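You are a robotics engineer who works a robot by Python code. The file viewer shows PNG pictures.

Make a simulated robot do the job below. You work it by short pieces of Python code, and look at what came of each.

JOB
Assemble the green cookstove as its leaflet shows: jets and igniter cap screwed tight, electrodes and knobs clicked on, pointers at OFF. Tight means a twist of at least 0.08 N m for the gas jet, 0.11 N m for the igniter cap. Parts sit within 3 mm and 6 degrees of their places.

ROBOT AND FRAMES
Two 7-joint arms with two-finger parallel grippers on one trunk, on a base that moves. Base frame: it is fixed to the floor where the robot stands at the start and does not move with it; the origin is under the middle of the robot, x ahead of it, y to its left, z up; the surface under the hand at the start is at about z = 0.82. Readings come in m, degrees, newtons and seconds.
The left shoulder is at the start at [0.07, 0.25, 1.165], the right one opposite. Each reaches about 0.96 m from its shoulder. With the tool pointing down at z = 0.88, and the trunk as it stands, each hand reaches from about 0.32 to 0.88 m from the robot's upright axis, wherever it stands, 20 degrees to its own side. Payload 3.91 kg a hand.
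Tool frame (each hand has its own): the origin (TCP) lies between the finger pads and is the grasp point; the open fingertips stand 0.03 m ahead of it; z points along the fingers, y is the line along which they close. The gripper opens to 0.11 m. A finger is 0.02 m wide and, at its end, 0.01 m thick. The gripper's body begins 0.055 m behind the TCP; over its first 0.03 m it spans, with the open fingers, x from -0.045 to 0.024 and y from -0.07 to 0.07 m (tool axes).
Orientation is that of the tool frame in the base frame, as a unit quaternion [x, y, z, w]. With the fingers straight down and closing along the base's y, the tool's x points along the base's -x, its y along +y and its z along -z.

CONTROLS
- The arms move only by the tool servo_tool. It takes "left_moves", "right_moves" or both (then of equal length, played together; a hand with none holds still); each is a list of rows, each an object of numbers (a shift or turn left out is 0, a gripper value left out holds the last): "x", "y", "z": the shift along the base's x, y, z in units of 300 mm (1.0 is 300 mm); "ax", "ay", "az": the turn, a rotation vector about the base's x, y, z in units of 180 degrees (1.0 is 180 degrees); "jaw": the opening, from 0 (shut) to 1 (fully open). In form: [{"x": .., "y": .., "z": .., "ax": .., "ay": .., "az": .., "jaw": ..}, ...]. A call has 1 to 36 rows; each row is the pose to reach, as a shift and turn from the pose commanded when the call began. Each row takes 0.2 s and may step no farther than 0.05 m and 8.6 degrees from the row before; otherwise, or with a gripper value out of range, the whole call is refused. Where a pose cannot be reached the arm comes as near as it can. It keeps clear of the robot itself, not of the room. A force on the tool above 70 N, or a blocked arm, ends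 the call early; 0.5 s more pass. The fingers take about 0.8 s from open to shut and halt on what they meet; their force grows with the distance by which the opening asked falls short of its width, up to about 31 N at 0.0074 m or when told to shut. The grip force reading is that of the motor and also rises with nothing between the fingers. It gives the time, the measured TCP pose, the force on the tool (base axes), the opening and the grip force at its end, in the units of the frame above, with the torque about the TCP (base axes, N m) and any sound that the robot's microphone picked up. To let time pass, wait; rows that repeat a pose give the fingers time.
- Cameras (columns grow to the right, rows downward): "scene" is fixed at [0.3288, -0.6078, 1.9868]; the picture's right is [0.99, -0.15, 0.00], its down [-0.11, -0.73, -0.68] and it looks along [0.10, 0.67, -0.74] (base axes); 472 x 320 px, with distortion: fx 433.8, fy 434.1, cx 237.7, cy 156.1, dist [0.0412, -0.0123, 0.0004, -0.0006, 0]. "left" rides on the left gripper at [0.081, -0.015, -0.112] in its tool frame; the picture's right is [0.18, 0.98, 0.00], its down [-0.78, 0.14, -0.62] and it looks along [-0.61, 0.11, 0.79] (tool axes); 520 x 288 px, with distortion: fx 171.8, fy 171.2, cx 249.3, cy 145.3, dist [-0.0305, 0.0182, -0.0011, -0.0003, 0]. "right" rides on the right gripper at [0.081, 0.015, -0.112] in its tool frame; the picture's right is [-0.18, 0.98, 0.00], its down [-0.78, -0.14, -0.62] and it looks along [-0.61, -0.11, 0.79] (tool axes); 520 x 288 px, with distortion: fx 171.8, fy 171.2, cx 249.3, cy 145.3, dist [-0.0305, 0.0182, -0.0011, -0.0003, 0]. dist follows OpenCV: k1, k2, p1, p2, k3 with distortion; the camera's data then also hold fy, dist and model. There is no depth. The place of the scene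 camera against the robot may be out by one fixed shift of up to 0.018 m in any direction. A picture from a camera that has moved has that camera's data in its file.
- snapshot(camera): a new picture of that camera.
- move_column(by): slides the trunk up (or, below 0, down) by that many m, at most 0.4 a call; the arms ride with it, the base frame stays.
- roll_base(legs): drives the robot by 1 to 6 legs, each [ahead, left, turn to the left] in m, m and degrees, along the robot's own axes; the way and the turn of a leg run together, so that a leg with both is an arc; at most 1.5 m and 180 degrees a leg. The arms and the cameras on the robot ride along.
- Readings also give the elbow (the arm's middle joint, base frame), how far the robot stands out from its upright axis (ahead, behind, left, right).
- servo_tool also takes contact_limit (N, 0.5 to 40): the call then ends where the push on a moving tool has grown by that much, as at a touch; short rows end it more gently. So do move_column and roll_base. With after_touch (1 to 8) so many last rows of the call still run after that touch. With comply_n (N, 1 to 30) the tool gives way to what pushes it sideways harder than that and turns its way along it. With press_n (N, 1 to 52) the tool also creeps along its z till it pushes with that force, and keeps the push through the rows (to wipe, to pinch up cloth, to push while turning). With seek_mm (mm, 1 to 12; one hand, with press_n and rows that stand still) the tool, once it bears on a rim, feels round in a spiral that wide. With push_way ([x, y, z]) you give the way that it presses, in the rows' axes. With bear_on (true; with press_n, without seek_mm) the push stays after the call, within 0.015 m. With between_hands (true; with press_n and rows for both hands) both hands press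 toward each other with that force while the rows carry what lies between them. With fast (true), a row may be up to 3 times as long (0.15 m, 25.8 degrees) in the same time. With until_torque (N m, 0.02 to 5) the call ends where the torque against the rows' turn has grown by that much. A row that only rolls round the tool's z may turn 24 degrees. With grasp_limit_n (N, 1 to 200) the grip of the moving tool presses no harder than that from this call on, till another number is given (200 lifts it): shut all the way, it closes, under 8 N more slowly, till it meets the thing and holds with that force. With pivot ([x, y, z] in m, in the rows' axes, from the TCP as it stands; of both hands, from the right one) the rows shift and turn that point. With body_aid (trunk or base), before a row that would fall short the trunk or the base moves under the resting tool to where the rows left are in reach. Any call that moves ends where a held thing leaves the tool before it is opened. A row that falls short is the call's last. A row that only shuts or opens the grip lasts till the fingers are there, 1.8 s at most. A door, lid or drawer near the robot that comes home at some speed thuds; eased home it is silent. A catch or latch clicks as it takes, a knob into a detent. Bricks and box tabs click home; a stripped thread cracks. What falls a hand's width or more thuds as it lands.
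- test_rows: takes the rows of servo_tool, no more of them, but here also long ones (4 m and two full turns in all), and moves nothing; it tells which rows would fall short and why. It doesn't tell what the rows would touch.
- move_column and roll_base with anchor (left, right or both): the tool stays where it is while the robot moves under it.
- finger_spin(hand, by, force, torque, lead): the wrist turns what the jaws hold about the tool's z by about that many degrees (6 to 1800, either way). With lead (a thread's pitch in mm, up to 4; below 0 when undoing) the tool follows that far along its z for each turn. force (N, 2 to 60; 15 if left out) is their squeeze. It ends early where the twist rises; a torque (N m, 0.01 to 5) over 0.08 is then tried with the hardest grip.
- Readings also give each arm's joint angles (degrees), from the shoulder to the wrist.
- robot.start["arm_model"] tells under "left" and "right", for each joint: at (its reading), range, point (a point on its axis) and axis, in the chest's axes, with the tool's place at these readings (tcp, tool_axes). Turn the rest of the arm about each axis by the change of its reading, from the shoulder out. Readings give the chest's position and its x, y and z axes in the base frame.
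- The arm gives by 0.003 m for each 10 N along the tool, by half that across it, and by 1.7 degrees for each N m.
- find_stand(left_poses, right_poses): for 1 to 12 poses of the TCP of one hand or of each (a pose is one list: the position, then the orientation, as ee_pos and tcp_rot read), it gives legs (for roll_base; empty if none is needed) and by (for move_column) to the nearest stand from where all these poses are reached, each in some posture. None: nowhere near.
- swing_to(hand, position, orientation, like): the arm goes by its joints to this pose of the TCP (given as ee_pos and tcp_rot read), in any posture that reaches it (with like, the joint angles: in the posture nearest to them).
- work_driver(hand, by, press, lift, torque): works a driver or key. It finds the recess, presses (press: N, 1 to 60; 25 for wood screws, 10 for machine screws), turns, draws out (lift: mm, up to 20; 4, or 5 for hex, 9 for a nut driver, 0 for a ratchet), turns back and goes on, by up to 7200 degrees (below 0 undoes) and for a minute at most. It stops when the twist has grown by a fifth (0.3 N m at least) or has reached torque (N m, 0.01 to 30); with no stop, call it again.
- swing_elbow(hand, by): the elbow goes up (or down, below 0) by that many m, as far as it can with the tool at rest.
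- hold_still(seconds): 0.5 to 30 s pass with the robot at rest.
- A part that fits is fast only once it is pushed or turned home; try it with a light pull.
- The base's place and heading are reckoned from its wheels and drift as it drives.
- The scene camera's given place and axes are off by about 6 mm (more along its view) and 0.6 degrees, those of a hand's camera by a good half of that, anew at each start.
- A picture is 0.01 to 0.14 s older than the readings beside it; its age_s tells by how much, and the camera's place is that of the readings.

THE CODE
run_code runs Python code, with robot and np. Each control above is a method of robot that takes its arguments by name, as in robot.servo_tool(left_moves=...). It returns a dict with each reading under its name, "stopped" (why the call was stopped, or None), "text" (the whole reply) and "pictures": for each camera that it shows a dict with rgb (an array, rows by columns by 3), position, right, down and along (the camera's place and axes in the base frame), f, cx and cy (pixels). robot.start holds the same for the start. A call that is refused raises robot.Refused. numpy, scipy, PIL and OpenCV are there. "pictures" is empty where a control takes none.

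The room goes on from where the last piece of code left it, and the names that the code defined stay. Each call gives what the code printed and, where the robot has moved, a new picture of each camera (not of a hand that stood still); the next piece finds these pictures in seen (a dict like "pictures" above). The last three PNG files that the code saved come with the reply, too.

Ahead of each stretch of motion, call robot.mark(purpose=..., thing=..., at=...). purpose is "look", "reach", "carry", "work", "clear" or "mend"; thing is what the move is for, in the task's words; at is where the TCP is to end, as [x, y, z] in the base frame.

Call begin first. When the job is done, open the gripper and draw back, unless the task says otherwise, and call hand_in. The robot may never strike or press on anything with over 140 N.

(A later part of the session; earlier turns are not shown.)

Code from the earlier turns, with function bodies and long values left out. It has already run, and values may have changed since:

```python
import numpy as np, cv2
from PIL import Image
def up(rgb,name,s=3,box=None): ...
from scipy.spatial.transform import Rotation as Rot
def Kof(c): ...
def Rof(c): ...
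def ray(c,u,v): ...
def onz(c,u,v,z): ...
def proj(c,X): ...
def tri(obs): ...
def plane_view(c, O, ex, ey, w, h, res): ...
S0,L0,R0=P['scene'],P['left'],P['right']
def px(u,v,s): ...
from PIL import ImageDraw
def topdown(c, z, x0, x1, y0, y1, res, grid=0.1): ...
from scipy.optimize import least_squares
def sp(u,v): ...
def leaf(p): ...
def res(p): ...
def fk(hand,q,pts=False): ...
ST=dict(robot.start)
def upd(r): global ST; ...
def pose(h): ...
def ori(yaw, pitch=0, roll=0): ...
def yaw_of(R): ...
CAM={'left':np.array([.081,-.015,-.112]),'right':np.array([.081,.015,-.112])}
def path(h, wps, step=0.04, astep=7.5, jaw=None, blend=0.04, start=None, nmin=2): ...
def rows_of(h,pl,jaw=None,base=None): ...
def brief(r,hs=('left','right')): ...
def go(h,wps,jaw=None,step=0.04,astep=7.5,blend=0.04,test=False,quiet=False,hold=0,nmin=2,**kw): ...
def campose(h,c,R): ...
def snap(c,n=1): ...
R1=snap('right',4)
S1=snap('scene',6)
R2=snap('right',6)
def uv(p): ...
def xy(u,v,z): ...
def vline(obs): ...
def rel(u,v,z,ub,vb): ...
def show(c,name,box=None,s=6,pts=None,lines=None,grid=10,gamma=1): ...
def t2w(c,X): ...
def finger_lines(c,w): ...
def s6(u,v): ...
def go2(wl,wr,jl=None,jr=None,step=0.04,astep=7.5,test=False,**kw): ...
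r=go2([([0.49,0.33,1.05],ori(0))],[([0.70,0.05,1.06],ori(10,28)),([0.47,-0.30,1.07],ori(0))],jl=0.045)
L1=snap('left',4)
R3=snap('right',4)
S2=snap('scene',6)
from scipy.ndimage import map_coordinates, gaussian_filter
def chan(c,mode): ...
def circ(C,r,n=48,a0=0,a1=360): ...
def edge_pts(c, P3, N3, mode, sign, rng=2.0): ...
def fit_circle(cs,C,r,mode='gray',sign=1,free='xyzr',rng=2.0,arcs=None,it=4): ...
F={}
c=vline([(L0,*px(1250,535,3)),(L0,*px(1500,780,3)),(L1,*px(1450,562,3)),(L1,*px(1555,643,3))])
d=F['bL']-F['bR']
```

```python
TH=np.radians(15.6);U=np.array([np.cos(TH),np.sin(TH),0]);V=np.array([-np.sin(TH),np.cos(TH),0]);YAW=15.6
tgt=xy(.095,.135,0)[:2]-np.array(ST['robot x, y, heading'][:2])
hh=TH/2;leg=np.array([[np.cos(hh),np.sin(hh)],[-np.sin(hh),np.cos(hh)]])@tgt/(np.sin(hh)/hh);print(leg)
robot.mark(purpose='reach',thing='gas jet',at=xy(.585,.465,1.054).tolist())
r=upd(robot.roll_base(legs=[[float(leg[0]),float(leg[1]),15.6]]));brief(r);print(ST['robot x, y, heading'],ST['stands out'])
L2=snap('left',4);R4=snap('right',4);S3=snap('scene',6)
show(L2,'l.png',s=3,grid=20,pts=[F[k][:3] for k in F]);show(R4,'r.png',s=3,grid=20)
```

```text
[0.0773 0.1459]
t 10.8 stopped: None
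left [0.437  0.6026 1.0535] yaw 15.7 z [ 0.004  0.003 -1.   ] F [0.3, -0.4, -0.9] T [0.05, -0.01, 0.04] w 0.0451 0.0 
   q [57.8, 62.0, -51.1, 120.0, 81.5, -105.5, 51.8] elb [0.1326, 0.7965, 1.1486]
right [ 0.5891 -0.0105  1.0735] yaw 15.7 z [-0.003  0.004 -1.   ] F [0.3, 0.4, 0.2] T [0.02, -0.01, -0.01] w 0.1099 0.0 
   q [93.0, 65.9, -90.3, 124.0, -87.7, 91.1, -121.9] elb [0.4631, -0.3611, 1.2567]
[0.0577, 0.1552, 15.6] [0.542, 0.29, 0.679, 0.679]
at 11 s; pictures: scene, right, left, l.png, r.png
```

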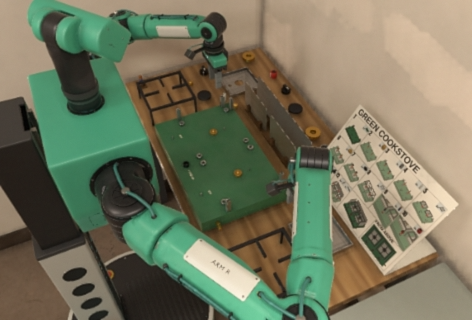

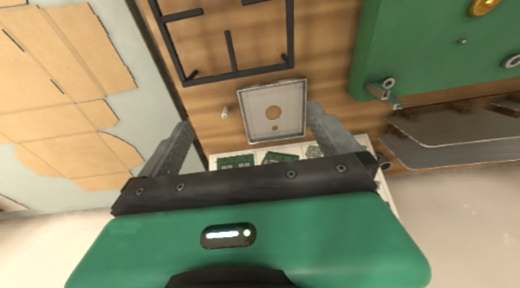

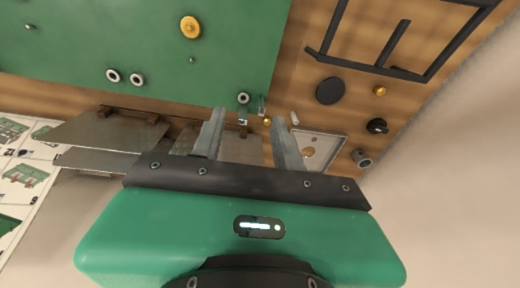

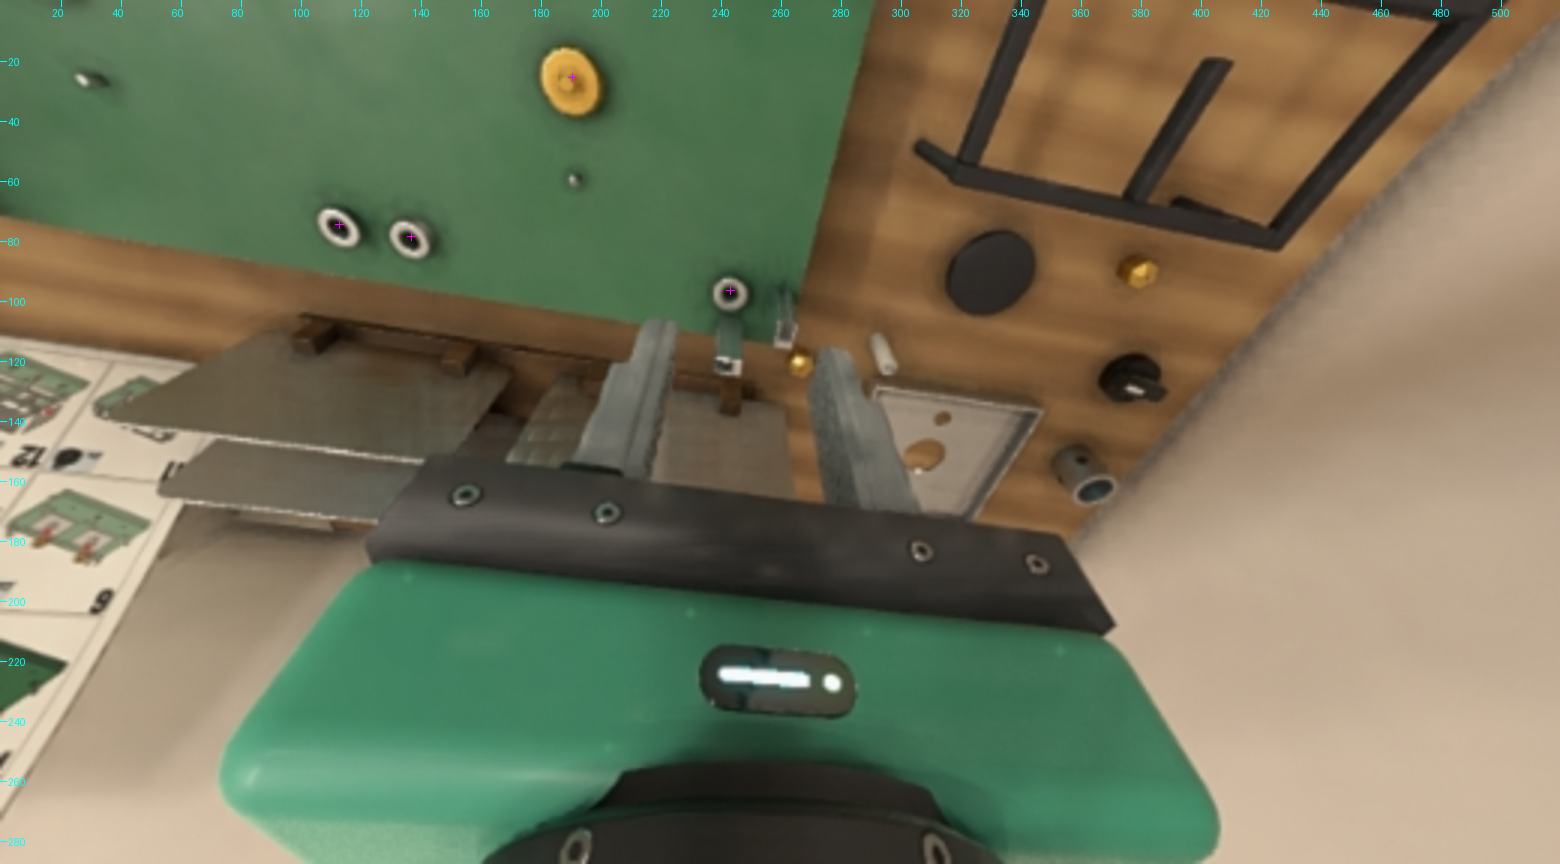

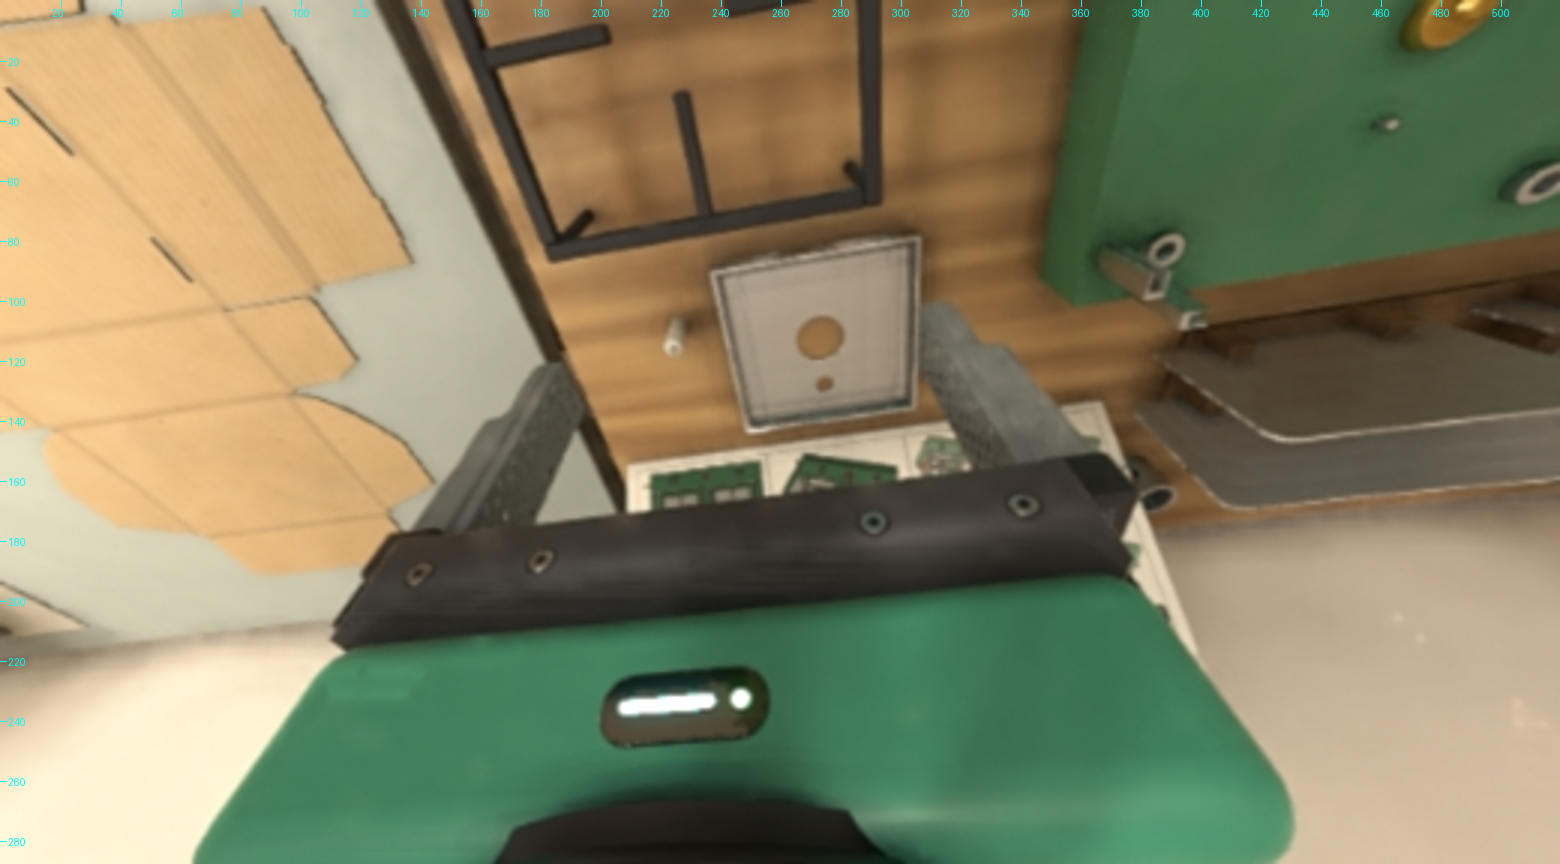

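```python
def tile(items,name,half=16,s=12,cols=4,gamma=1):
    ims=[]
    for it in items:
        c,q=it[0],it[1]
        if len(q)==3: q=proj(c,q)[0]
        ims.append(show(c,None,(q[0]-half,q[1]-half,q[0]+half,q[1]+half),s,grid=5 if s>=8 else 10,gamma=gamma,**(it[2] if len(it)>2 else {})))
    w=2*half*s+4;W=Image.new('RGB',(w*min(cols,len(ims)),w*((len(ims)+cols-1)//cols)))
    for i,im in enumerate(ims): W.paste(im,((i%cols)*w,(i//cols)*w))
    W.save(name)
tile([(L2,(266,120)),(L2,(379,90)),(L2,(190,27)),(L2,(191,59)),(L0,(310,93)),(L0,(434,25)),(L0,(106,33)),(L1,(373,46)),(L2,(294,117)),(L2,(377,126)),(L2,(361,158)),(L2,(30,26))],'a.png',gamma=.8)
show(L2,'b.png',(200,80,330,175),12)
for q in [(143,151),(353,178),(122,182),(371,208)]:
    o,d=ray(L2,*q);Ri=L2['tcp'][1].inv();o=Ri.apply(o-L2['tcp'][0]);d=Ri.apply(d);print(o+d*(.024-o[0])/d[0],o+d*(-.055-o[2])/d[2])
```

```text
[ 0.024  -0.0534 -0.0544] [ 0.0246 -0.053  -0.055 ]
[ 0.024   0.0477 -0.0547] [ 0.0243  0.0474 -0.055 ]
[ 0.024  -0.0527 -0.0718] [ 0.0006 -0.0681 -0.055 ]
[ 0.024   0.0474 -0.0716] [ 0.001   0.0734 -0.055 ]
at 11 s; pictures: a.png, b.png
```

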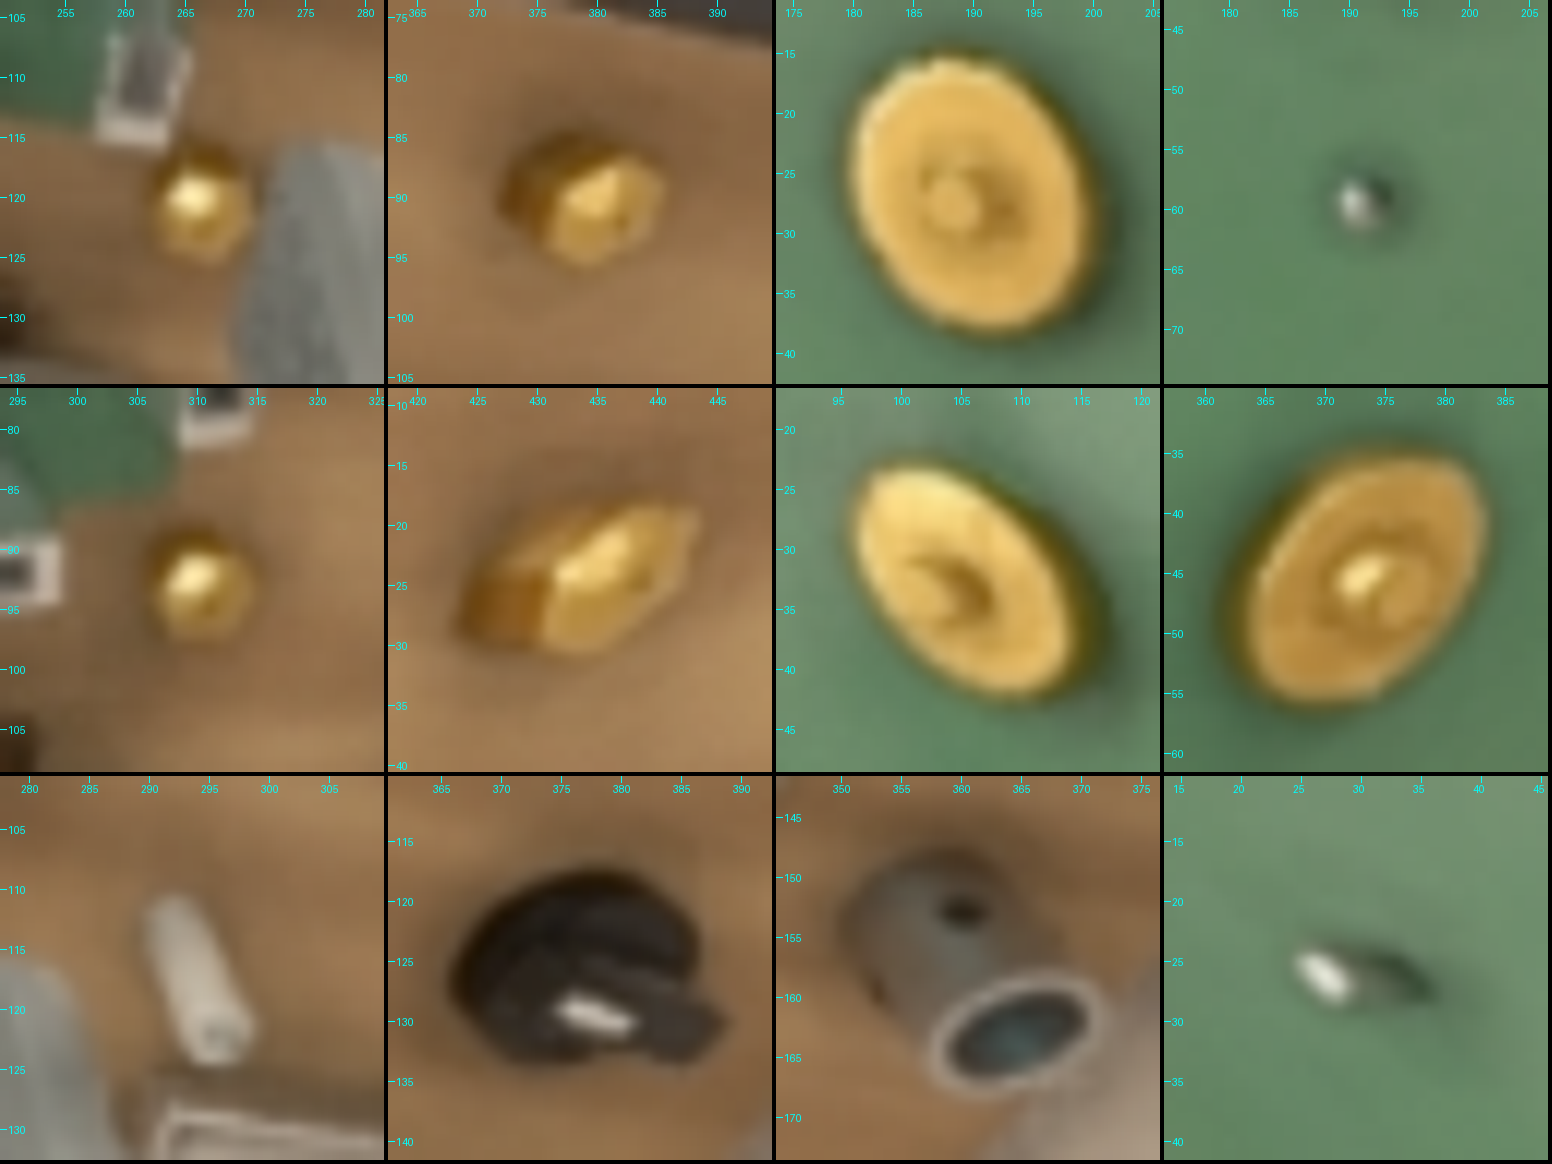

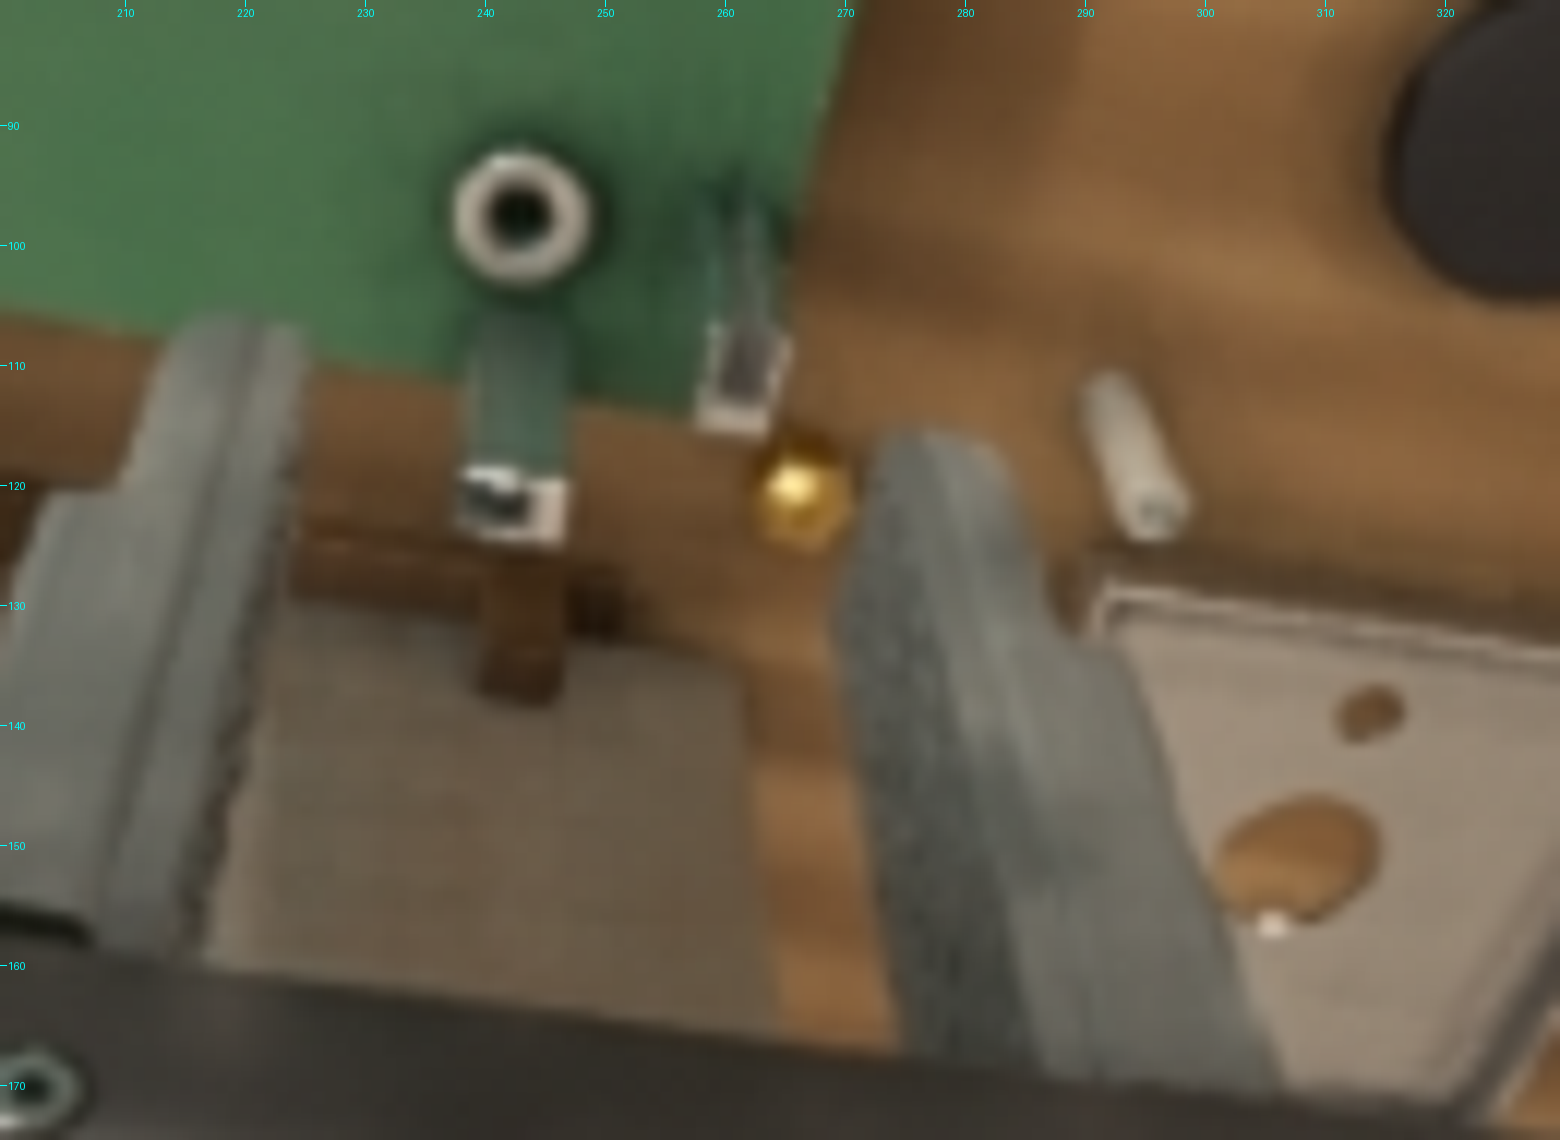

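```python
for c,h in ((L0,'left'),(L1,'left'),(R0,'right'),(R3,'right'),(R1,'right'),(R2,'right')): c['ep']=0
for c in (L2,R4): c['ep']=1
CAL={'left':np.zeros(6),'right':np.zeros(6),'scene':np.zeros(6),'odo':np.zeros(3)}
def cal(c,CAL_=None):
    K=CAL_ or CAL
    if 'raw' in c: c=c['raw']
    o=dict(c);o['raw']=c;Rc=c.get('Rc')
    if Rc is None: Rc=c['Rc']=Rof(c)
    p=np.array(c['position'],float)
    if 'hand' in c:
        k=K[c['hand']];Rt=c['tcp'][1];p=p+Rt.apply(k[:3]);Rc=Rot.from_rotvec(Rt.apply(k[3:])).as_matrix()@Rc
        if c.get('ep',1)==0:
            a=K['odo'];Ro=Rot.from_rotvec([0,0,a[2]]).as_matrix();p=Ro@p+[a[0],a[1],0];Rc=Ro@Rc
    else:
        k=K['scene'];p=p+k[:3];Rc=Rot.from_rotvec(k[3:]).as_matrix()@Rc
    o['position']=p;o['right'],o['down'],o['along']=Rc.T
    return o
PTS={};OBS=[];RAD={}
def add_circ(n,c,q=None,mode='r',sign=1,w=1,arc=None):
    cc=cal(c);C=PTS[n] if q is None else onz(cc,*q,PTS[n][2])
    p,e=fit_circle([cc],C,RAD[n],mode,sign,'xy',arcs=[arc] if arc else None);q=proj(cc,p[:3])[0]
    OBS.append((n,c,q,w));return q,e
for k in('s1','s2','s3','s4'):PTS[k]=F[k][:3].copy();RAD[k]=.0096
for k in('bL','bR'):PTS[k]=F[k][:3].copy();RAD[k]=.013
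PTS['hA']=np.array([.5611,.8391,.815]);PTS['hB']=np.array([.6854,.0571,.815]);RAD['hA']=RAD['hB']=.018
for c in (L0,L1,L2):
    for k in('s1','s2','s3','s4','bL','bR'):
        q=proj(c,PTS[k])[0]
        if q[0]>12 and q[1]>10: add_circ(k,c,q)
for k,c,q in [('s4',R0,px(960,171,3)),('s3',R0,px(1269,24,3)),('s4',R4,px(1166,249,3))]: print(add_circ(k,c,q))
for k,q in dict(s1=(577,418),s2=(696,600),s3=(722,642),s4=(862,858),bL=(500,551),bR=(648,798)).items(): print(k,add_circ(k,S1,s6(*q)))
for k,c,q in [('hA',L0,px(1074,349,3)),('hA',L1,px(1329,405,3)),('hA',L2,(308,151)),('hB',L0,px(148,331,3)),('hB',L1,px(376,391,3)),('hB',R0,px(736,316,3)),('hB',R4,px(821,337,3)),('hB',R3,(402,129.5)),('hB',S2,px(1120,828,3.5)),('hA',S2,s6(661,257))]:
    print(k,add_circ(k,c,q,'b',-1))
TOOLOBS=[]  # (hand,cam,tool point,pixel,weight)
def BA(verbose=True):
    names=sorted({o[0] for o in OBS});x0=np.r_[CAL['left'],CAL['right'],CAL['scene'],CAL['odo'],np.concatenate([PTS[n] for n in names])]
    cams={id(o[1]):o[1] for o in OBS}
    def unp(x): return dict(left=x[:6],right=x[6:12],scene=x[12:18],odo=x[18:21]),{n:x[21+3*i:24+3*i] for i,n in enumerate(names)}
    def res(x):
        K,Pp=unp(x);r=[]
        for i,c in cams.items():
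            oo=[o for o in OBS if id(o[1])==i]
            r.append(((proj(cal(c,K),[Pp[o[0]] for o in oo])-[o[2] for o in oo])*np.array([o[3] for o in oo])[:,None]/.35).ravel())
        for c,X,q,w in TOOLOBS: r.append((proj(cal(c,K),t2w(c,X))[0]-q)*w/.35)
        sg=np.r_[[.002]*3,[.004]*3]
        r+= [K['left']/sg,K['right']/sg,K['scene']/np.r_[[.012]*3,[.008]*3],K['odo']/[.005,.005,.01]]
        return np.concatenate(r)
    o=least_squares(res,x0,loss='soft_l1',x_scale=1e-3);K,Pp=unp(o.x);CAL.update(K);PTS.update(Pp)
    if verbose:
        print('rms',np.sqrt(np.mean(o.fun**2))*.35)
        for k,v in CAL.items():print(k,(v*1000).round(1))
        for n in names:print(n,uv(PTS[n]),max(round(float(np.linalg.norm(proj(cal(o_[1]),PTS[n])[0]-o_[2])),1) for o_ in OBS if o_[0]==n))
BA()
```

```text
(array([319.9395,  56.885 ]), 0.17)
(array([423.2523,   7.6292]), 0.22)
(array([388.208 ,  83.1606]), 0.17)
s1 (array([225.5639, 109.1489]), 0.28)
s2 (array([245.3919, 139.4917]), 0.37)
s3 (array([249.9176, 146.5888]), 0.25)
s4 (array([273.424, 182.515]), 0.23)
bL (array([213.0254, 131.3504]), 0.41)
bR (array([237.3586, 172.3188]), 0.22)
hA (array([357.388 , 116.1025]), 0.35)
hA (array([442.3272, 135.0274]), 0.35)
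hA (array([307.758 , 151.2117]), 0.31)
hB (array([ 48.779 , 109.8829]), 0.38)
hB (array([124.8593, 130.1436]), 0.43)
hB (array([245.0102, 105.2893]), 0.41)
hB (array([272.9999, 112.2304]), 0.45)
hB (array([401.9019, 129.3152]), 0.52)
hB (array([319.0028, 235.589 ]), 0.43)
hA (array([240.0007,  82.9961]), 0.18)
rms 0.21812966117821128
left [ 0.9 -0.  -1.7  2.3 -3.7 -4.8]
right [-0.5  0.3  1.1  0.6 -2.  -2.9]
scene [11.4 -6.3 -7.6 -8.1  7.5 -2. ]
odo [ 1.8  1.2 -2.6]
bL [0.5348 0.3689 0.8809] 0.3
bR [0.5352 0.1564 0.8819] 0.4
hA [0.7703 0.6578 0.8125] 0.8
hB [ 0.6793 -0.1318  0.8179] 0.6
s1 [0.623  0.4575 0.8806] 0.3
s2 [0.6229 0.2808 0.8823] 0.3
s3 [0.6233 0.2447 0.8825] 0.5
s4 [0.623  0.0684 0.8827] 0.4
at 11 s; pictures: none, as the robot has not moved
```

```python
tile([(L0,(186,112)),(L0,(306,128)),(L2,(220,116)),(L2,(276,125)),(R3,(186,130)),(R3,(311,111)),(R1,(186,130)),(R1,(311,111))],'a.png',gamma=.7)
```

```text
at 11 s; pictures: a.png
```

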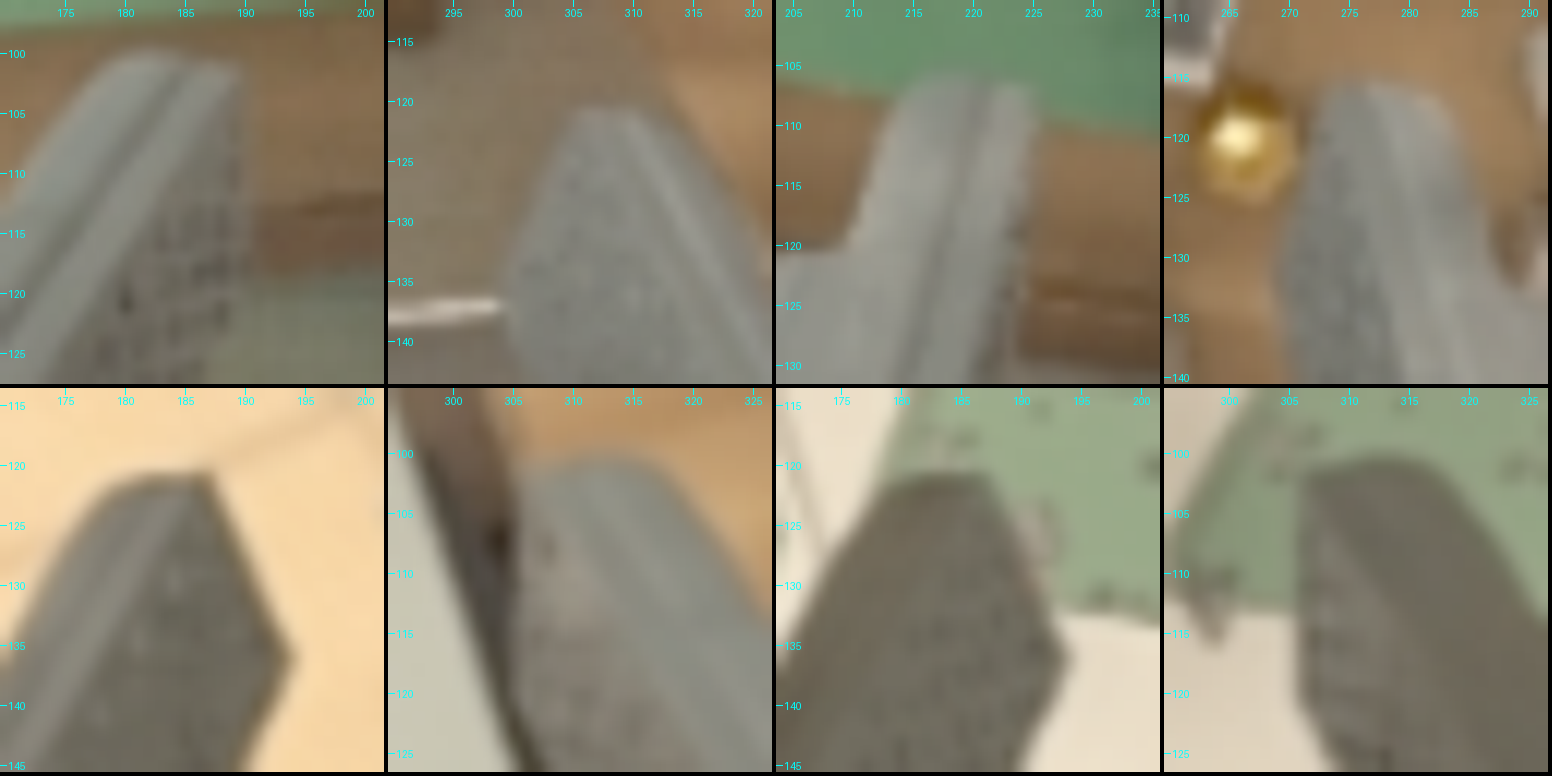

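```python
zt=.031;xh=.0097
TOOLOBS[:]=[(R3,[xh,-.0547,zt],(187.2,120.5),.6),(R3,[-xh,-.0547,zt],(194.2,136.2),.6),(R3,[xh,.0547,zt],(305.9,101.2),.6),(R3,[-xh,.0547,zt],(305.7,120.3),.6),
 (L0,[xh,-.0547,zt],(189.7,101),.6),(L0,[-xh,-.0547,zt],(190.5,120.3),.6),(L0,[xh,.0547,zt],(305.5,120.3),.6),(L0,[-xh,.0547,zt],(299,136.3),.6),
 (L2,[xh,-.0223,zt],(225.3,106.7),.6),(L2,[xh,.0223,zt],(272.8,116),.6),(L2,[-xh,.0223,zt],(268.5,132.3),.6)]
TOOLOBS[:]=[(dict(c,ep=1),X,q,w) for c,X,q,w in TOOLOBS]
BA()
print([ (proj(cal(c),t2w(c,X))[0]-q).round(1).tolist() for c,X,q,w in TOOLOBS])
def T(obs,n=''):
    X,e=tri([(cal(c),*q) for c,q in obs]);print(n,uv(X),e);return X
jA=T([(L0,(310.6,93.8)),(L2,(266.2,121.6)),(S1,s6(633,388))],'jetA top')
jB=T([(L0,(437.3,24.5)),(L2,(380.8,91)),(S1,s6(366,257))],'jetB top')
T([(L2,(261.2,111.5)),(L0,(311.5,76)),(L1,px(1350,317,3))],'post side')
T([(L2,(242.5,121.5)),(L0,(294,92)),(L1,px(1268,360,3))],'post back')
T([(L1,px(1300,490,3)),(S1,s6(690,243))],'side shield TL')
T([(L1,px(1262,552,3)),(S1,s6(770,225))],'back shield TL')
T([(L2,px(155,492,3)),(R4,px(1228,508,3)),(S1,s6(1092,612))],'back shield TR')
T([(L2,px(95,415,3)),(R4,px(1280,442,3)),(S1,s6(995,648))],'side shield TR')
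T([(L2,(295.7,122)),(L0,px(1025,255,3)),(S1,s6(567,322))],'electrode A top')
for c,q in [(L2,(262,137)),]: print(uv(onz(cal(c),*q,.822)))
topdown(cal(L2),.835,.40,.65,.55,.95,.00028,.05).save('a.png')
```

```text
rms 0.3616726015732003
left [ 1.5  0.2 -1.6  0.5 -7.6 -4.9]
right [-2.9  2.9  0.8  3.2  0.3 -5.2]
scene [10.5 -6.5 -9.9 -6.4  5.3 -0.8]
odo [ 1.5  1.3 -2.2]
bL [0.5352 0.3699 0.8813] 0.3
bR [0.5358 0.1575 0.8817] 0.3
hA [0.7705 0.6584 0.8145] 0.7
hB [ 0.6802 -0.1302  0.8184] 0.8
s1 [0.6232 0.4584 0.8815] 0.3
s2 [0.6233 0.2819 0.8829] 0.3
s3 [0.6237 0.2458 0.8828] 0.6
s4 [0.6237 0.0697 0.8833] 0.4
[[0.1, -0.4], [0.6, 0.5], [0.2, 0.1], [-0.1, 0.1], [-0.9, 0.6], [-1.1, -0.1], [-0.7, 0.7], [-1.3, 0.7], [2.5, -0.6], [2.3, -1.9], [1.3, -1.4]]
jetA top [0.6896 0.5204 0.834 ] [0.0006, 0.0004, 0.0004]
jetB top [0.5823 0.7442 0.8175] [0.0006, 0.0006, 0.0005]
post side [0.6209 0.488  0.9252] [0.0009, 0.0006, 0.0006]
post back [0.6448 0.4621 0.9244] [0.0009, 0.0014, 0.0014]
side shield TL [0.7274 0.5116 0.9454] [0.0023, 0.0023]
back shield TL [0.7788 0.5068 0.9506] [0.0018, 0.0018]
back shield TR [0.7913 0.1274 0.9419] [0.0012, 0.0017, 0.0027]
side shield TR [0.7302 0.1291 0.9428] [0.0013, 0.0015, 0.0012]
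electrode A top [0.6661 0.5755 0.8566] [0.0012, 0.0014, 0.0002]
[0.7414 0.5241 0.822 ]
at 11 s; pictures: a.png
```

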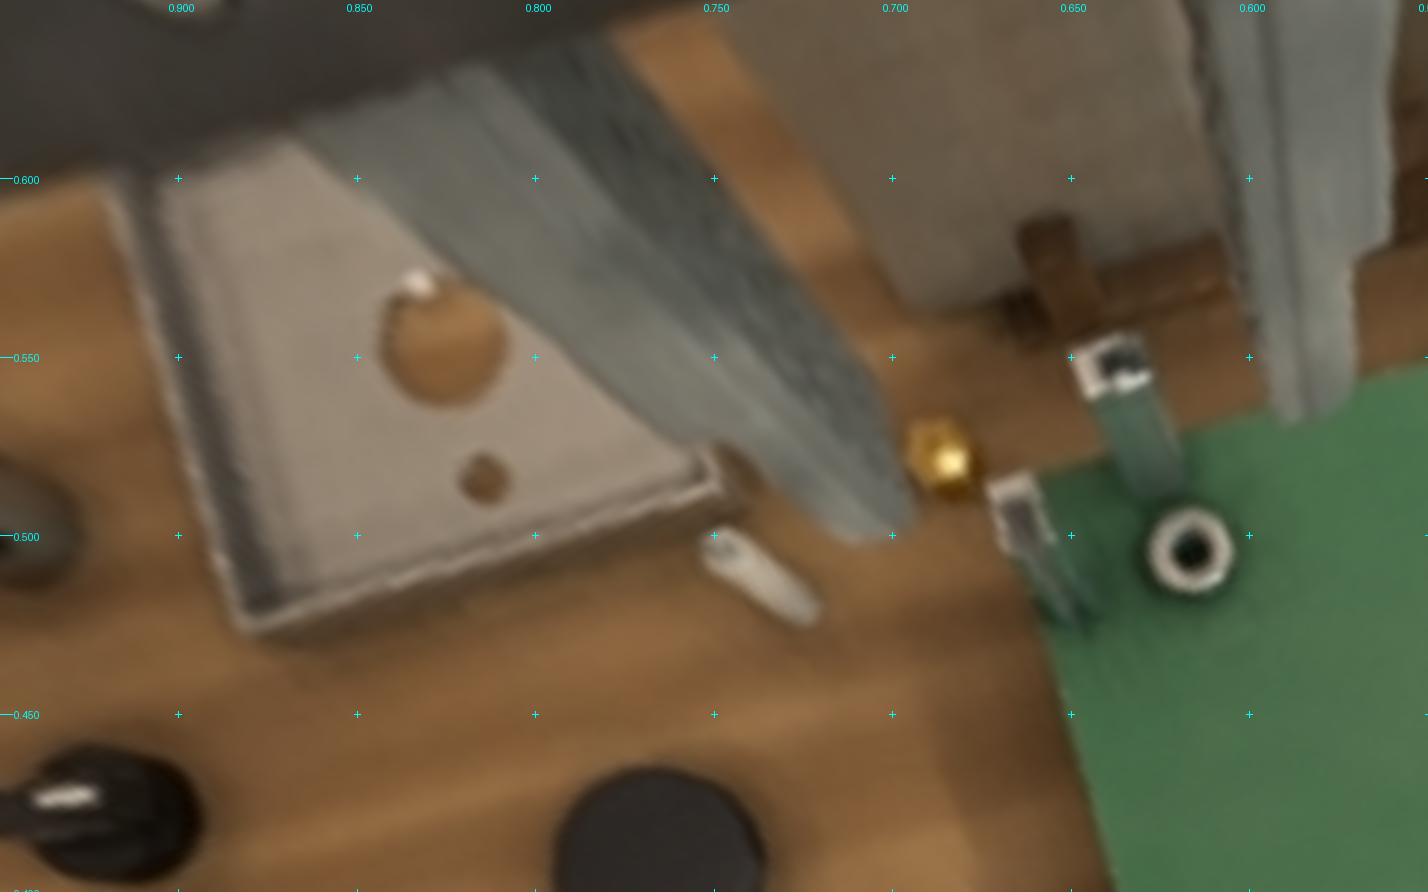

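```python
for n,c in dict(L0=L0,L1=L1,L2=L2,R0=R0,R1=R1,R2=R2,R3=R3,R4=R4).items():
    Ri=c['tcp'][1].inv();print(n,Ri.apply(c['position']-c['tcp'][0]),Ri.apply(c['right']),Ri.apply(c['along']))
r=robot.snapshot(camera='left');print(r['text']);print(r.keys());print(r['pictures']['left']['position'],L2['position'])
tile([(L1,(220,116)),(L1,(276,125))],'a.png',gamma=.7)
```

```text
L0 [ 0.0813 -0.0136 -0.1114] [ 0.1776  0.9841 -0.0023] [-0.6061  0.1113  0.7876]
L1 [ 0.0812 -0.0152 -0.1118] [ 0.1803  0.9836 -0.0015] [-0.6059  0.1123  0.7876]
L2 [ 0.08   -0.0158 -0.1122] [ 0.1765  0.9843 -0.0016] [-0.6069  0.1101  0.787 ]
R0 [ 0.0797  0.0145 -0.1126] [-0.1776  0.9841  0.0009] [-0.6058 -0.11    0.788 ]
R1 [ 0.0797  0.0143 -0.1123] [-0.1799  0.9837  0.0009] [-0.6055 -0.1114  0.788 ]
R2 [ 0.0806  0.0152 -0.1119] [-0.178   0.984  -0.0008] [-0.6045 -0.1087  0.7891]
R3 [ 0.0819  0.0138 -0.1108] [-0.1772  0.9841 -0.0019] [-0.6075 -0.1079  0.787 ]
R4 [ 0.0812  0.0141 -0.1111] [-0.1794  0.9838  0.0021] [-0.6073 -0.1125  0.7866]
taken
dict_keys(['stopped', 'text', 'taken', 'pictures'])
[0.3639 0.5654 1.1653] [0.3639 0.5654 1.1653]
at 11 s; pictures: a.png
```

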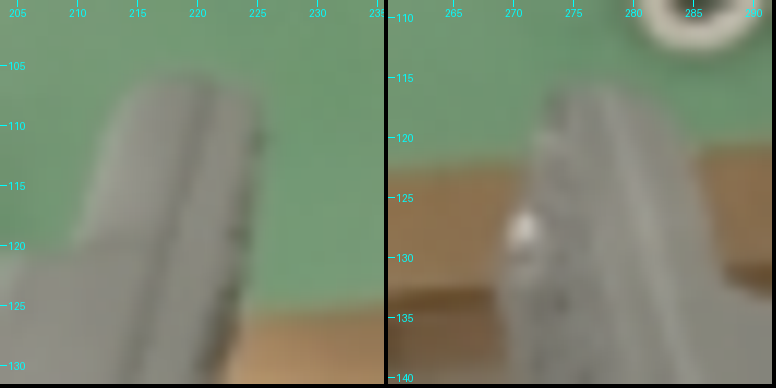

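```python
def _mount(h):
    sg=1 if h=='left' else -1
    al=np.array([-.6062,.1100*sg,.7877]);al/=np.linalg.norm(al);rt=np.array([.1786*sg,.9839,0]);rt-=al*(rt@al);rt/=np.linalg.norm(rt)
    return np.array([rt,np.cross(al,rt),al]).T
MNT={h:_mount(h) for h in('left','right')}
def fix(c):
    h=c['hand'];Rt=Rot.from_matrix(Rof(c)@MNT[h].T);c['read']=c.get('read',c['tcp']);c['tcp']=(np.array(c['position'])-Rt.apply(CAM[h]),Rt);return c
for c in (L0,L1,L2,R0,R1,R2,R3,R4): fix(c)
for o in TOOLOBS: fix(o[0])
def snap(c,n=4):
    ps=[robot.snapshot(camera=c)['pictures'][c] for i in range(n)]
    p=dict(ps[-1]);p['rgb']=np.mean([q['rgb'] for q in ps],0)
    if c!='scene':
        p['tcp']=pose(c);p['hand']=c;p['ep']=1;p['w']=ST[c+'_grip_width'];fix(p)
        ST[c+'_ee_pos']=p['tcp'][0].tolist();ST[c+'_tcp_rot']=p['tcp'][1].as_quat().tolist()
    return cal(p)
BA()
print([ (proj(cal(c),t2w(c,X))[0]-q).round(1).tolist() for c,X,q,w in TOOLOBS])
jA=T([(L0,(310.6,93.8)),(L2,(266.2,121.6)),(S1,s6(633,388))],'jetA top')
jB=T([(L0,(437.3,24.5)),(L2,(380.8,91)),(S1,s6(366,257))],'jetB top')
def uvview(c,z,u0,u1,v0,v1,res,grid=.02,gamma=1):
    c=cal(c)
    im=plane_view(c,xy(u1,v1,z),-V,-U,v1-v0,u1-u0,res)
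    if gamma!=1: im=(255*(im/255.)**gamma).astype(np.uint8)
    im=Image.fromarray(im);d=ImageDraw.Draw(im)
    if grid:
      for x in np.arange(np.ceil(u0/grid)*grid,u1,grid):
        b=(u1-x)/res;d.text((2,b-5),'%.3f'%x,fill=(0,255,255))
        for y in np.arange(np.ceil(v0/grid)*grid,v1,grid):
            a=(v1-y)/res;d.line([(a-2,b),(a+2,b)],fill=(0,255,255));d.line([(a,b-2),(a,b+2)],fill=(0,255,255))
      for y in np.arange(np.ceil(v0/grid)*grid,v1,grid): d.text(((v1-y)/res-12,2),'%.3f'%y,fill=(0,255,255))
    return im
def near(c,X,half=.02,res=.0001,grid=.01,gamma=.8):
    a=uv(X);return uvview(c,a[2],a[0]-half,a[0]+half,a[1]-half,a[1]+half,res,grid,gamma)
def cat(ims,name,cols=4):
    w=max(i.width for i in ims)+4;h=max(i.height for i in ims)+4;W=Image.new('RGB',(w*min(cols,len(ims)),h*((len(ims)+cols-1)//cols)))
    for i,im in enumerate(ims): W.paste(im,((i%cols)*w,(i//cols)*h))
    W.save(name)
jB=xy(.577,.737,.832)
cat([near(L0,jA),near(L2,jA),near(L0,jB),near(L2,jB)],'a.png')
```

```text
rms 0.22958554474294662
left [ 1.   1.3 -1.1  1.2 -5.6 -4.7]
right [-2.1  1.8  1.9  0.2 -0.8 -4.8]
scene [11.1 -6.  -9.3 -6.9  6.7 -1.4]
odo [ 1.4  1.1 -2.3]
bL [0.5352 0.3706 0.8806] 0.3
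bR [0.5356 0.158  0.8812] 0.3
hA [0.7706 0.6592 0.8131] 0.7
hB [ 0.6799 -0.13    0.8175] 0.6
s1 [0.6233 0.4591 0.8806] 0.3
s2 [0.6233 0.2825 0.882 ] 0.3
s3 [0.6237 0.2463 0.882 ] 0.4
s4 [0.6236 0.0699 0.8822] 0.4
[[-0.0, -0.3], [0.5, 0.6], [0.1, -0.0], [-0.2, 0.0], [-0.0, 0.0], [-0.3, -0.6], [0.2, 0.4], [-0.4, 0.5], [0.6, 0.4], [0.4, -0.9], [-0.4, -0.3]]
jetA top [0.6897 0.5211 0.8328] [0.0006, 0.0005, 0.0003]
jetB top [0.5823 0.7447 0.8169] [0.0006, 0.0006, 0.0004]
at 11 s; pictures: a.png
```

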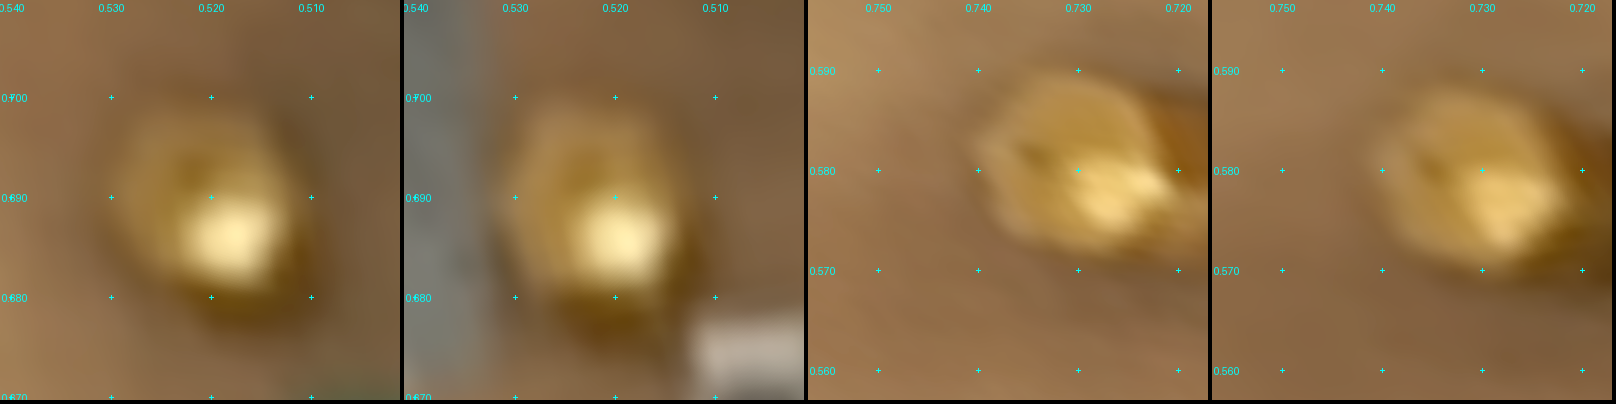

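```python
for q in [(455,720),(550,685)]: print('baseboard foot',uv(onz(cal(S0),*px(*q,3.5),0)))
for q in [(372,165),(440,85),(500,15)]: print('table edge',uv(onz(cal(L2),*q,.815)))
T([(L2,px(955,178,3)),(L1,px(1560,80,3)),(S1,s6(388,345))][::2],'grate A corner')
def O(yaw=0,pitch=0,roll=0): return ori(YAW+yaw,pitch,roll)
def brief(r,hs=('left','right')):
    print('t',r.get('time'),'stopped:',r.get('stopped'))
    for h in hs:
        p,R=pose(h);z=R.apply([0,0,1])
        print(h,'uvz',uv(p),'yaw %.1f'%(yaw_of(R)-YAW),'z',uv(z).round(3),'F',uv(ST[h+'_force']).round(1),'T',uv(ST[h+'_ft_torque']).round(2),'w',ST[h+'_grip_width'],ST[h+'_grip_force'],'\n   q',ST[h+'_joint angles'],'elb',uv(ST[h+'_elbow']).round(3),'out',ST['stands out'][2])
    known=('time','left_','right_','trunk','robot x','stands','chest')
    for l in r['text'].split('\n'):
        if l.strip() and not l.startswith(known): print('  >',l)
jB=xy(.5803,.731,.832)
robot.mark(purpose='reach',thing='gas jet',at=xy(.5803,.731,.85).tolist())
r=go('left',[(xy(.582,.66,1.0),O(15)),(xy(.5803,.731,.915),O(20))],jaw=.034)
L3=snap('left')
show(L3,'l.png',(150,20,380,180),6)
cat([near(L3,jB),near(L2,jB)],'a.png')
```

```text
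baseboard foot [0.1916 0.8657 0.    ]
baseboard foot [0.3491 0.8694 0.    ]
table edge [0.7851 0.866  0.815 ]
table edge [0.5497 0.8563 0.815 ]
table edge [0.4434 0.8434 0.815 ]
grate A corner [0.5365 0.5559 0.8974] [0.0018, 0.0018]
t 13.2 stopped: None
left uvz [0.5805 0.7302 0.9146] yaw 20.3 z [ 0.  0. -1.] F [ 0.4 -0.  -0.3] T [-0.02  0.01 -0.01] w 0.034 0.1 
   q [38.0, 81.5, -52.3, 93.8, 82.0, -76.6, 30.9] elb [0.219 0.777 1.195] out 0.709
  > left joints allow a turn about the tool's z of: [200.0, -140.0]
at 13 s; pictures: scene, left, l.png, a.png
```

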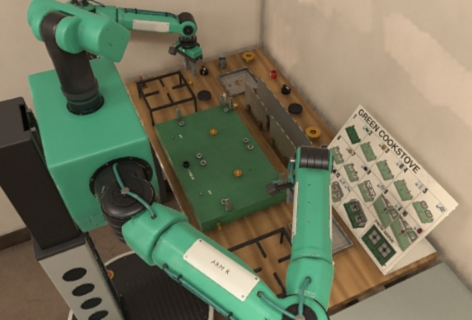

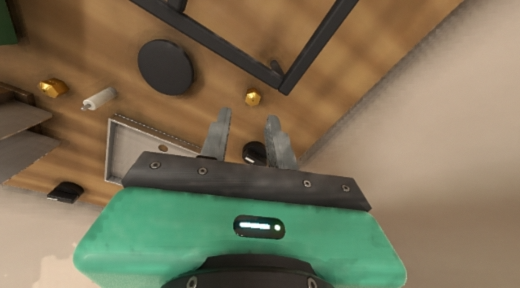

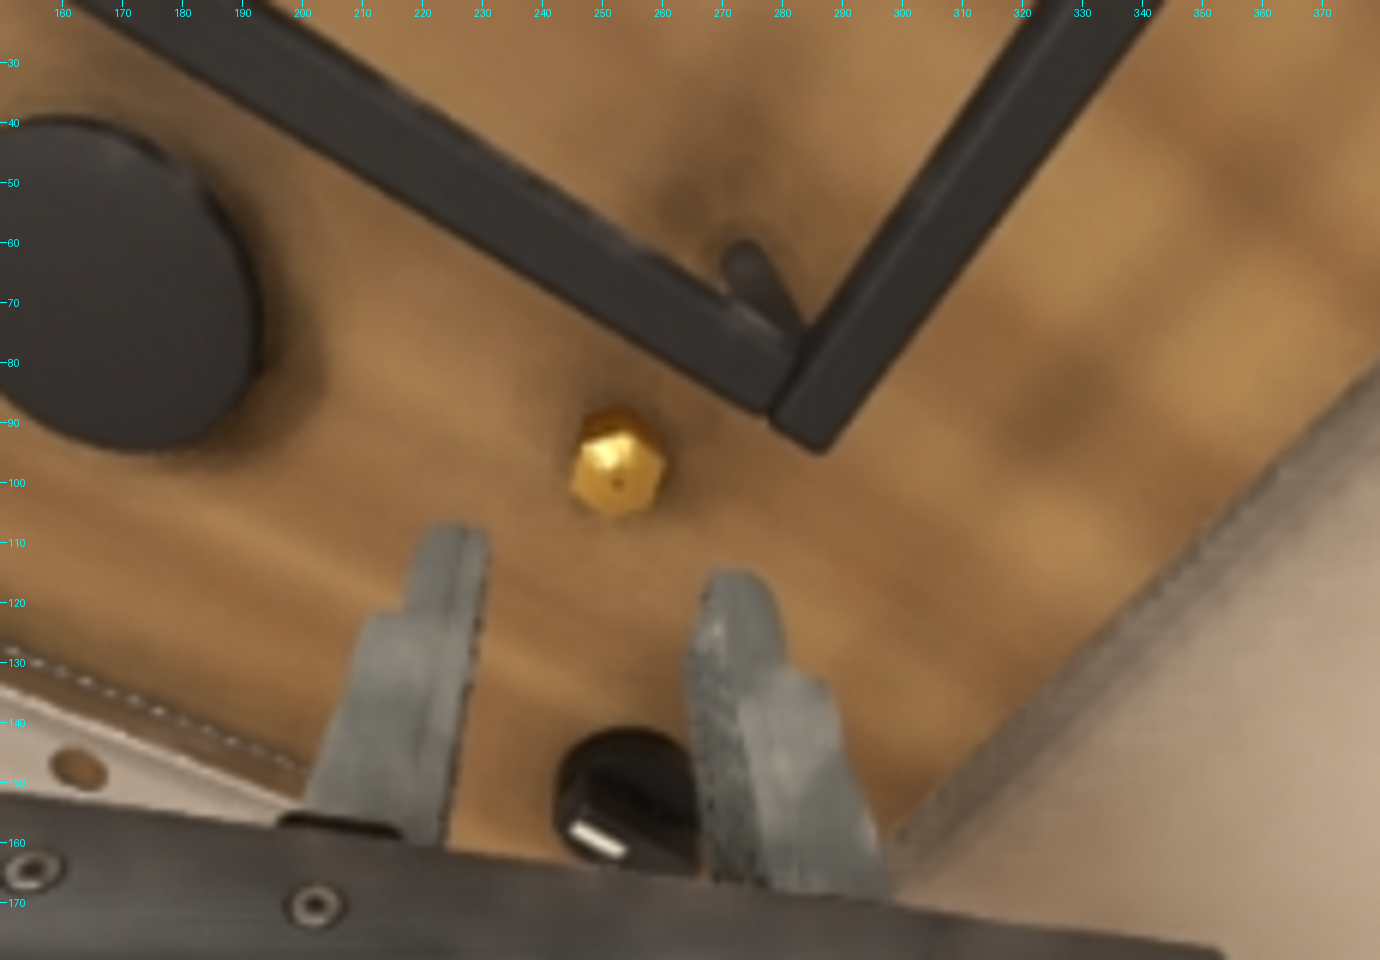

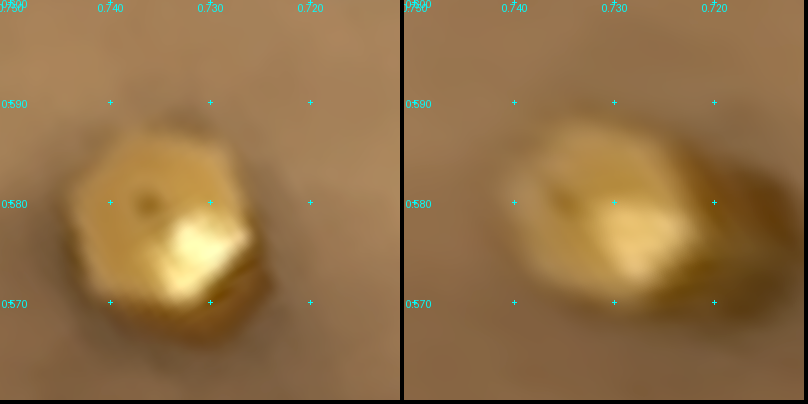

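```python
def raw(c): return c.get('raw',c)
def add_pt(n,obs,w=1):
    if n not in PTS: PTS[n]=tri([(cal(c),*q) for c,q in obs])[0]
    for c,q in obs: OBS.append((n,raw(c),np.array(q,float),w))
_add=add_circ
def add_circ(n,c,q=None,mode='r',sign=1,w=1,arc=None): return _add(n,raw(c),q,mode,sign,w,arc)
PTS['capA']=xy(.596,.630,.826)
p,e=fit_circle([L3,cal(L2),cal(L0)],PTS['capA'],.029,'rb',-1,arcs=[(-50,110)]*3,rng=3);print(uv(p[:3]),p[3],e)
tile([(L3,(252,98)),(L3,(52,88)),(L3,(90,102)),(L3,(162,148)),(L2,(380,91)),(L2,(266,121)),(L2,(295,120)),(L2,(313,139))],'a.png',gamma=.8)
```

```text
[0.6009 0.6351 0.8236] 0.030234803414055687 0.27
at 13 s; pictures: a.png
```

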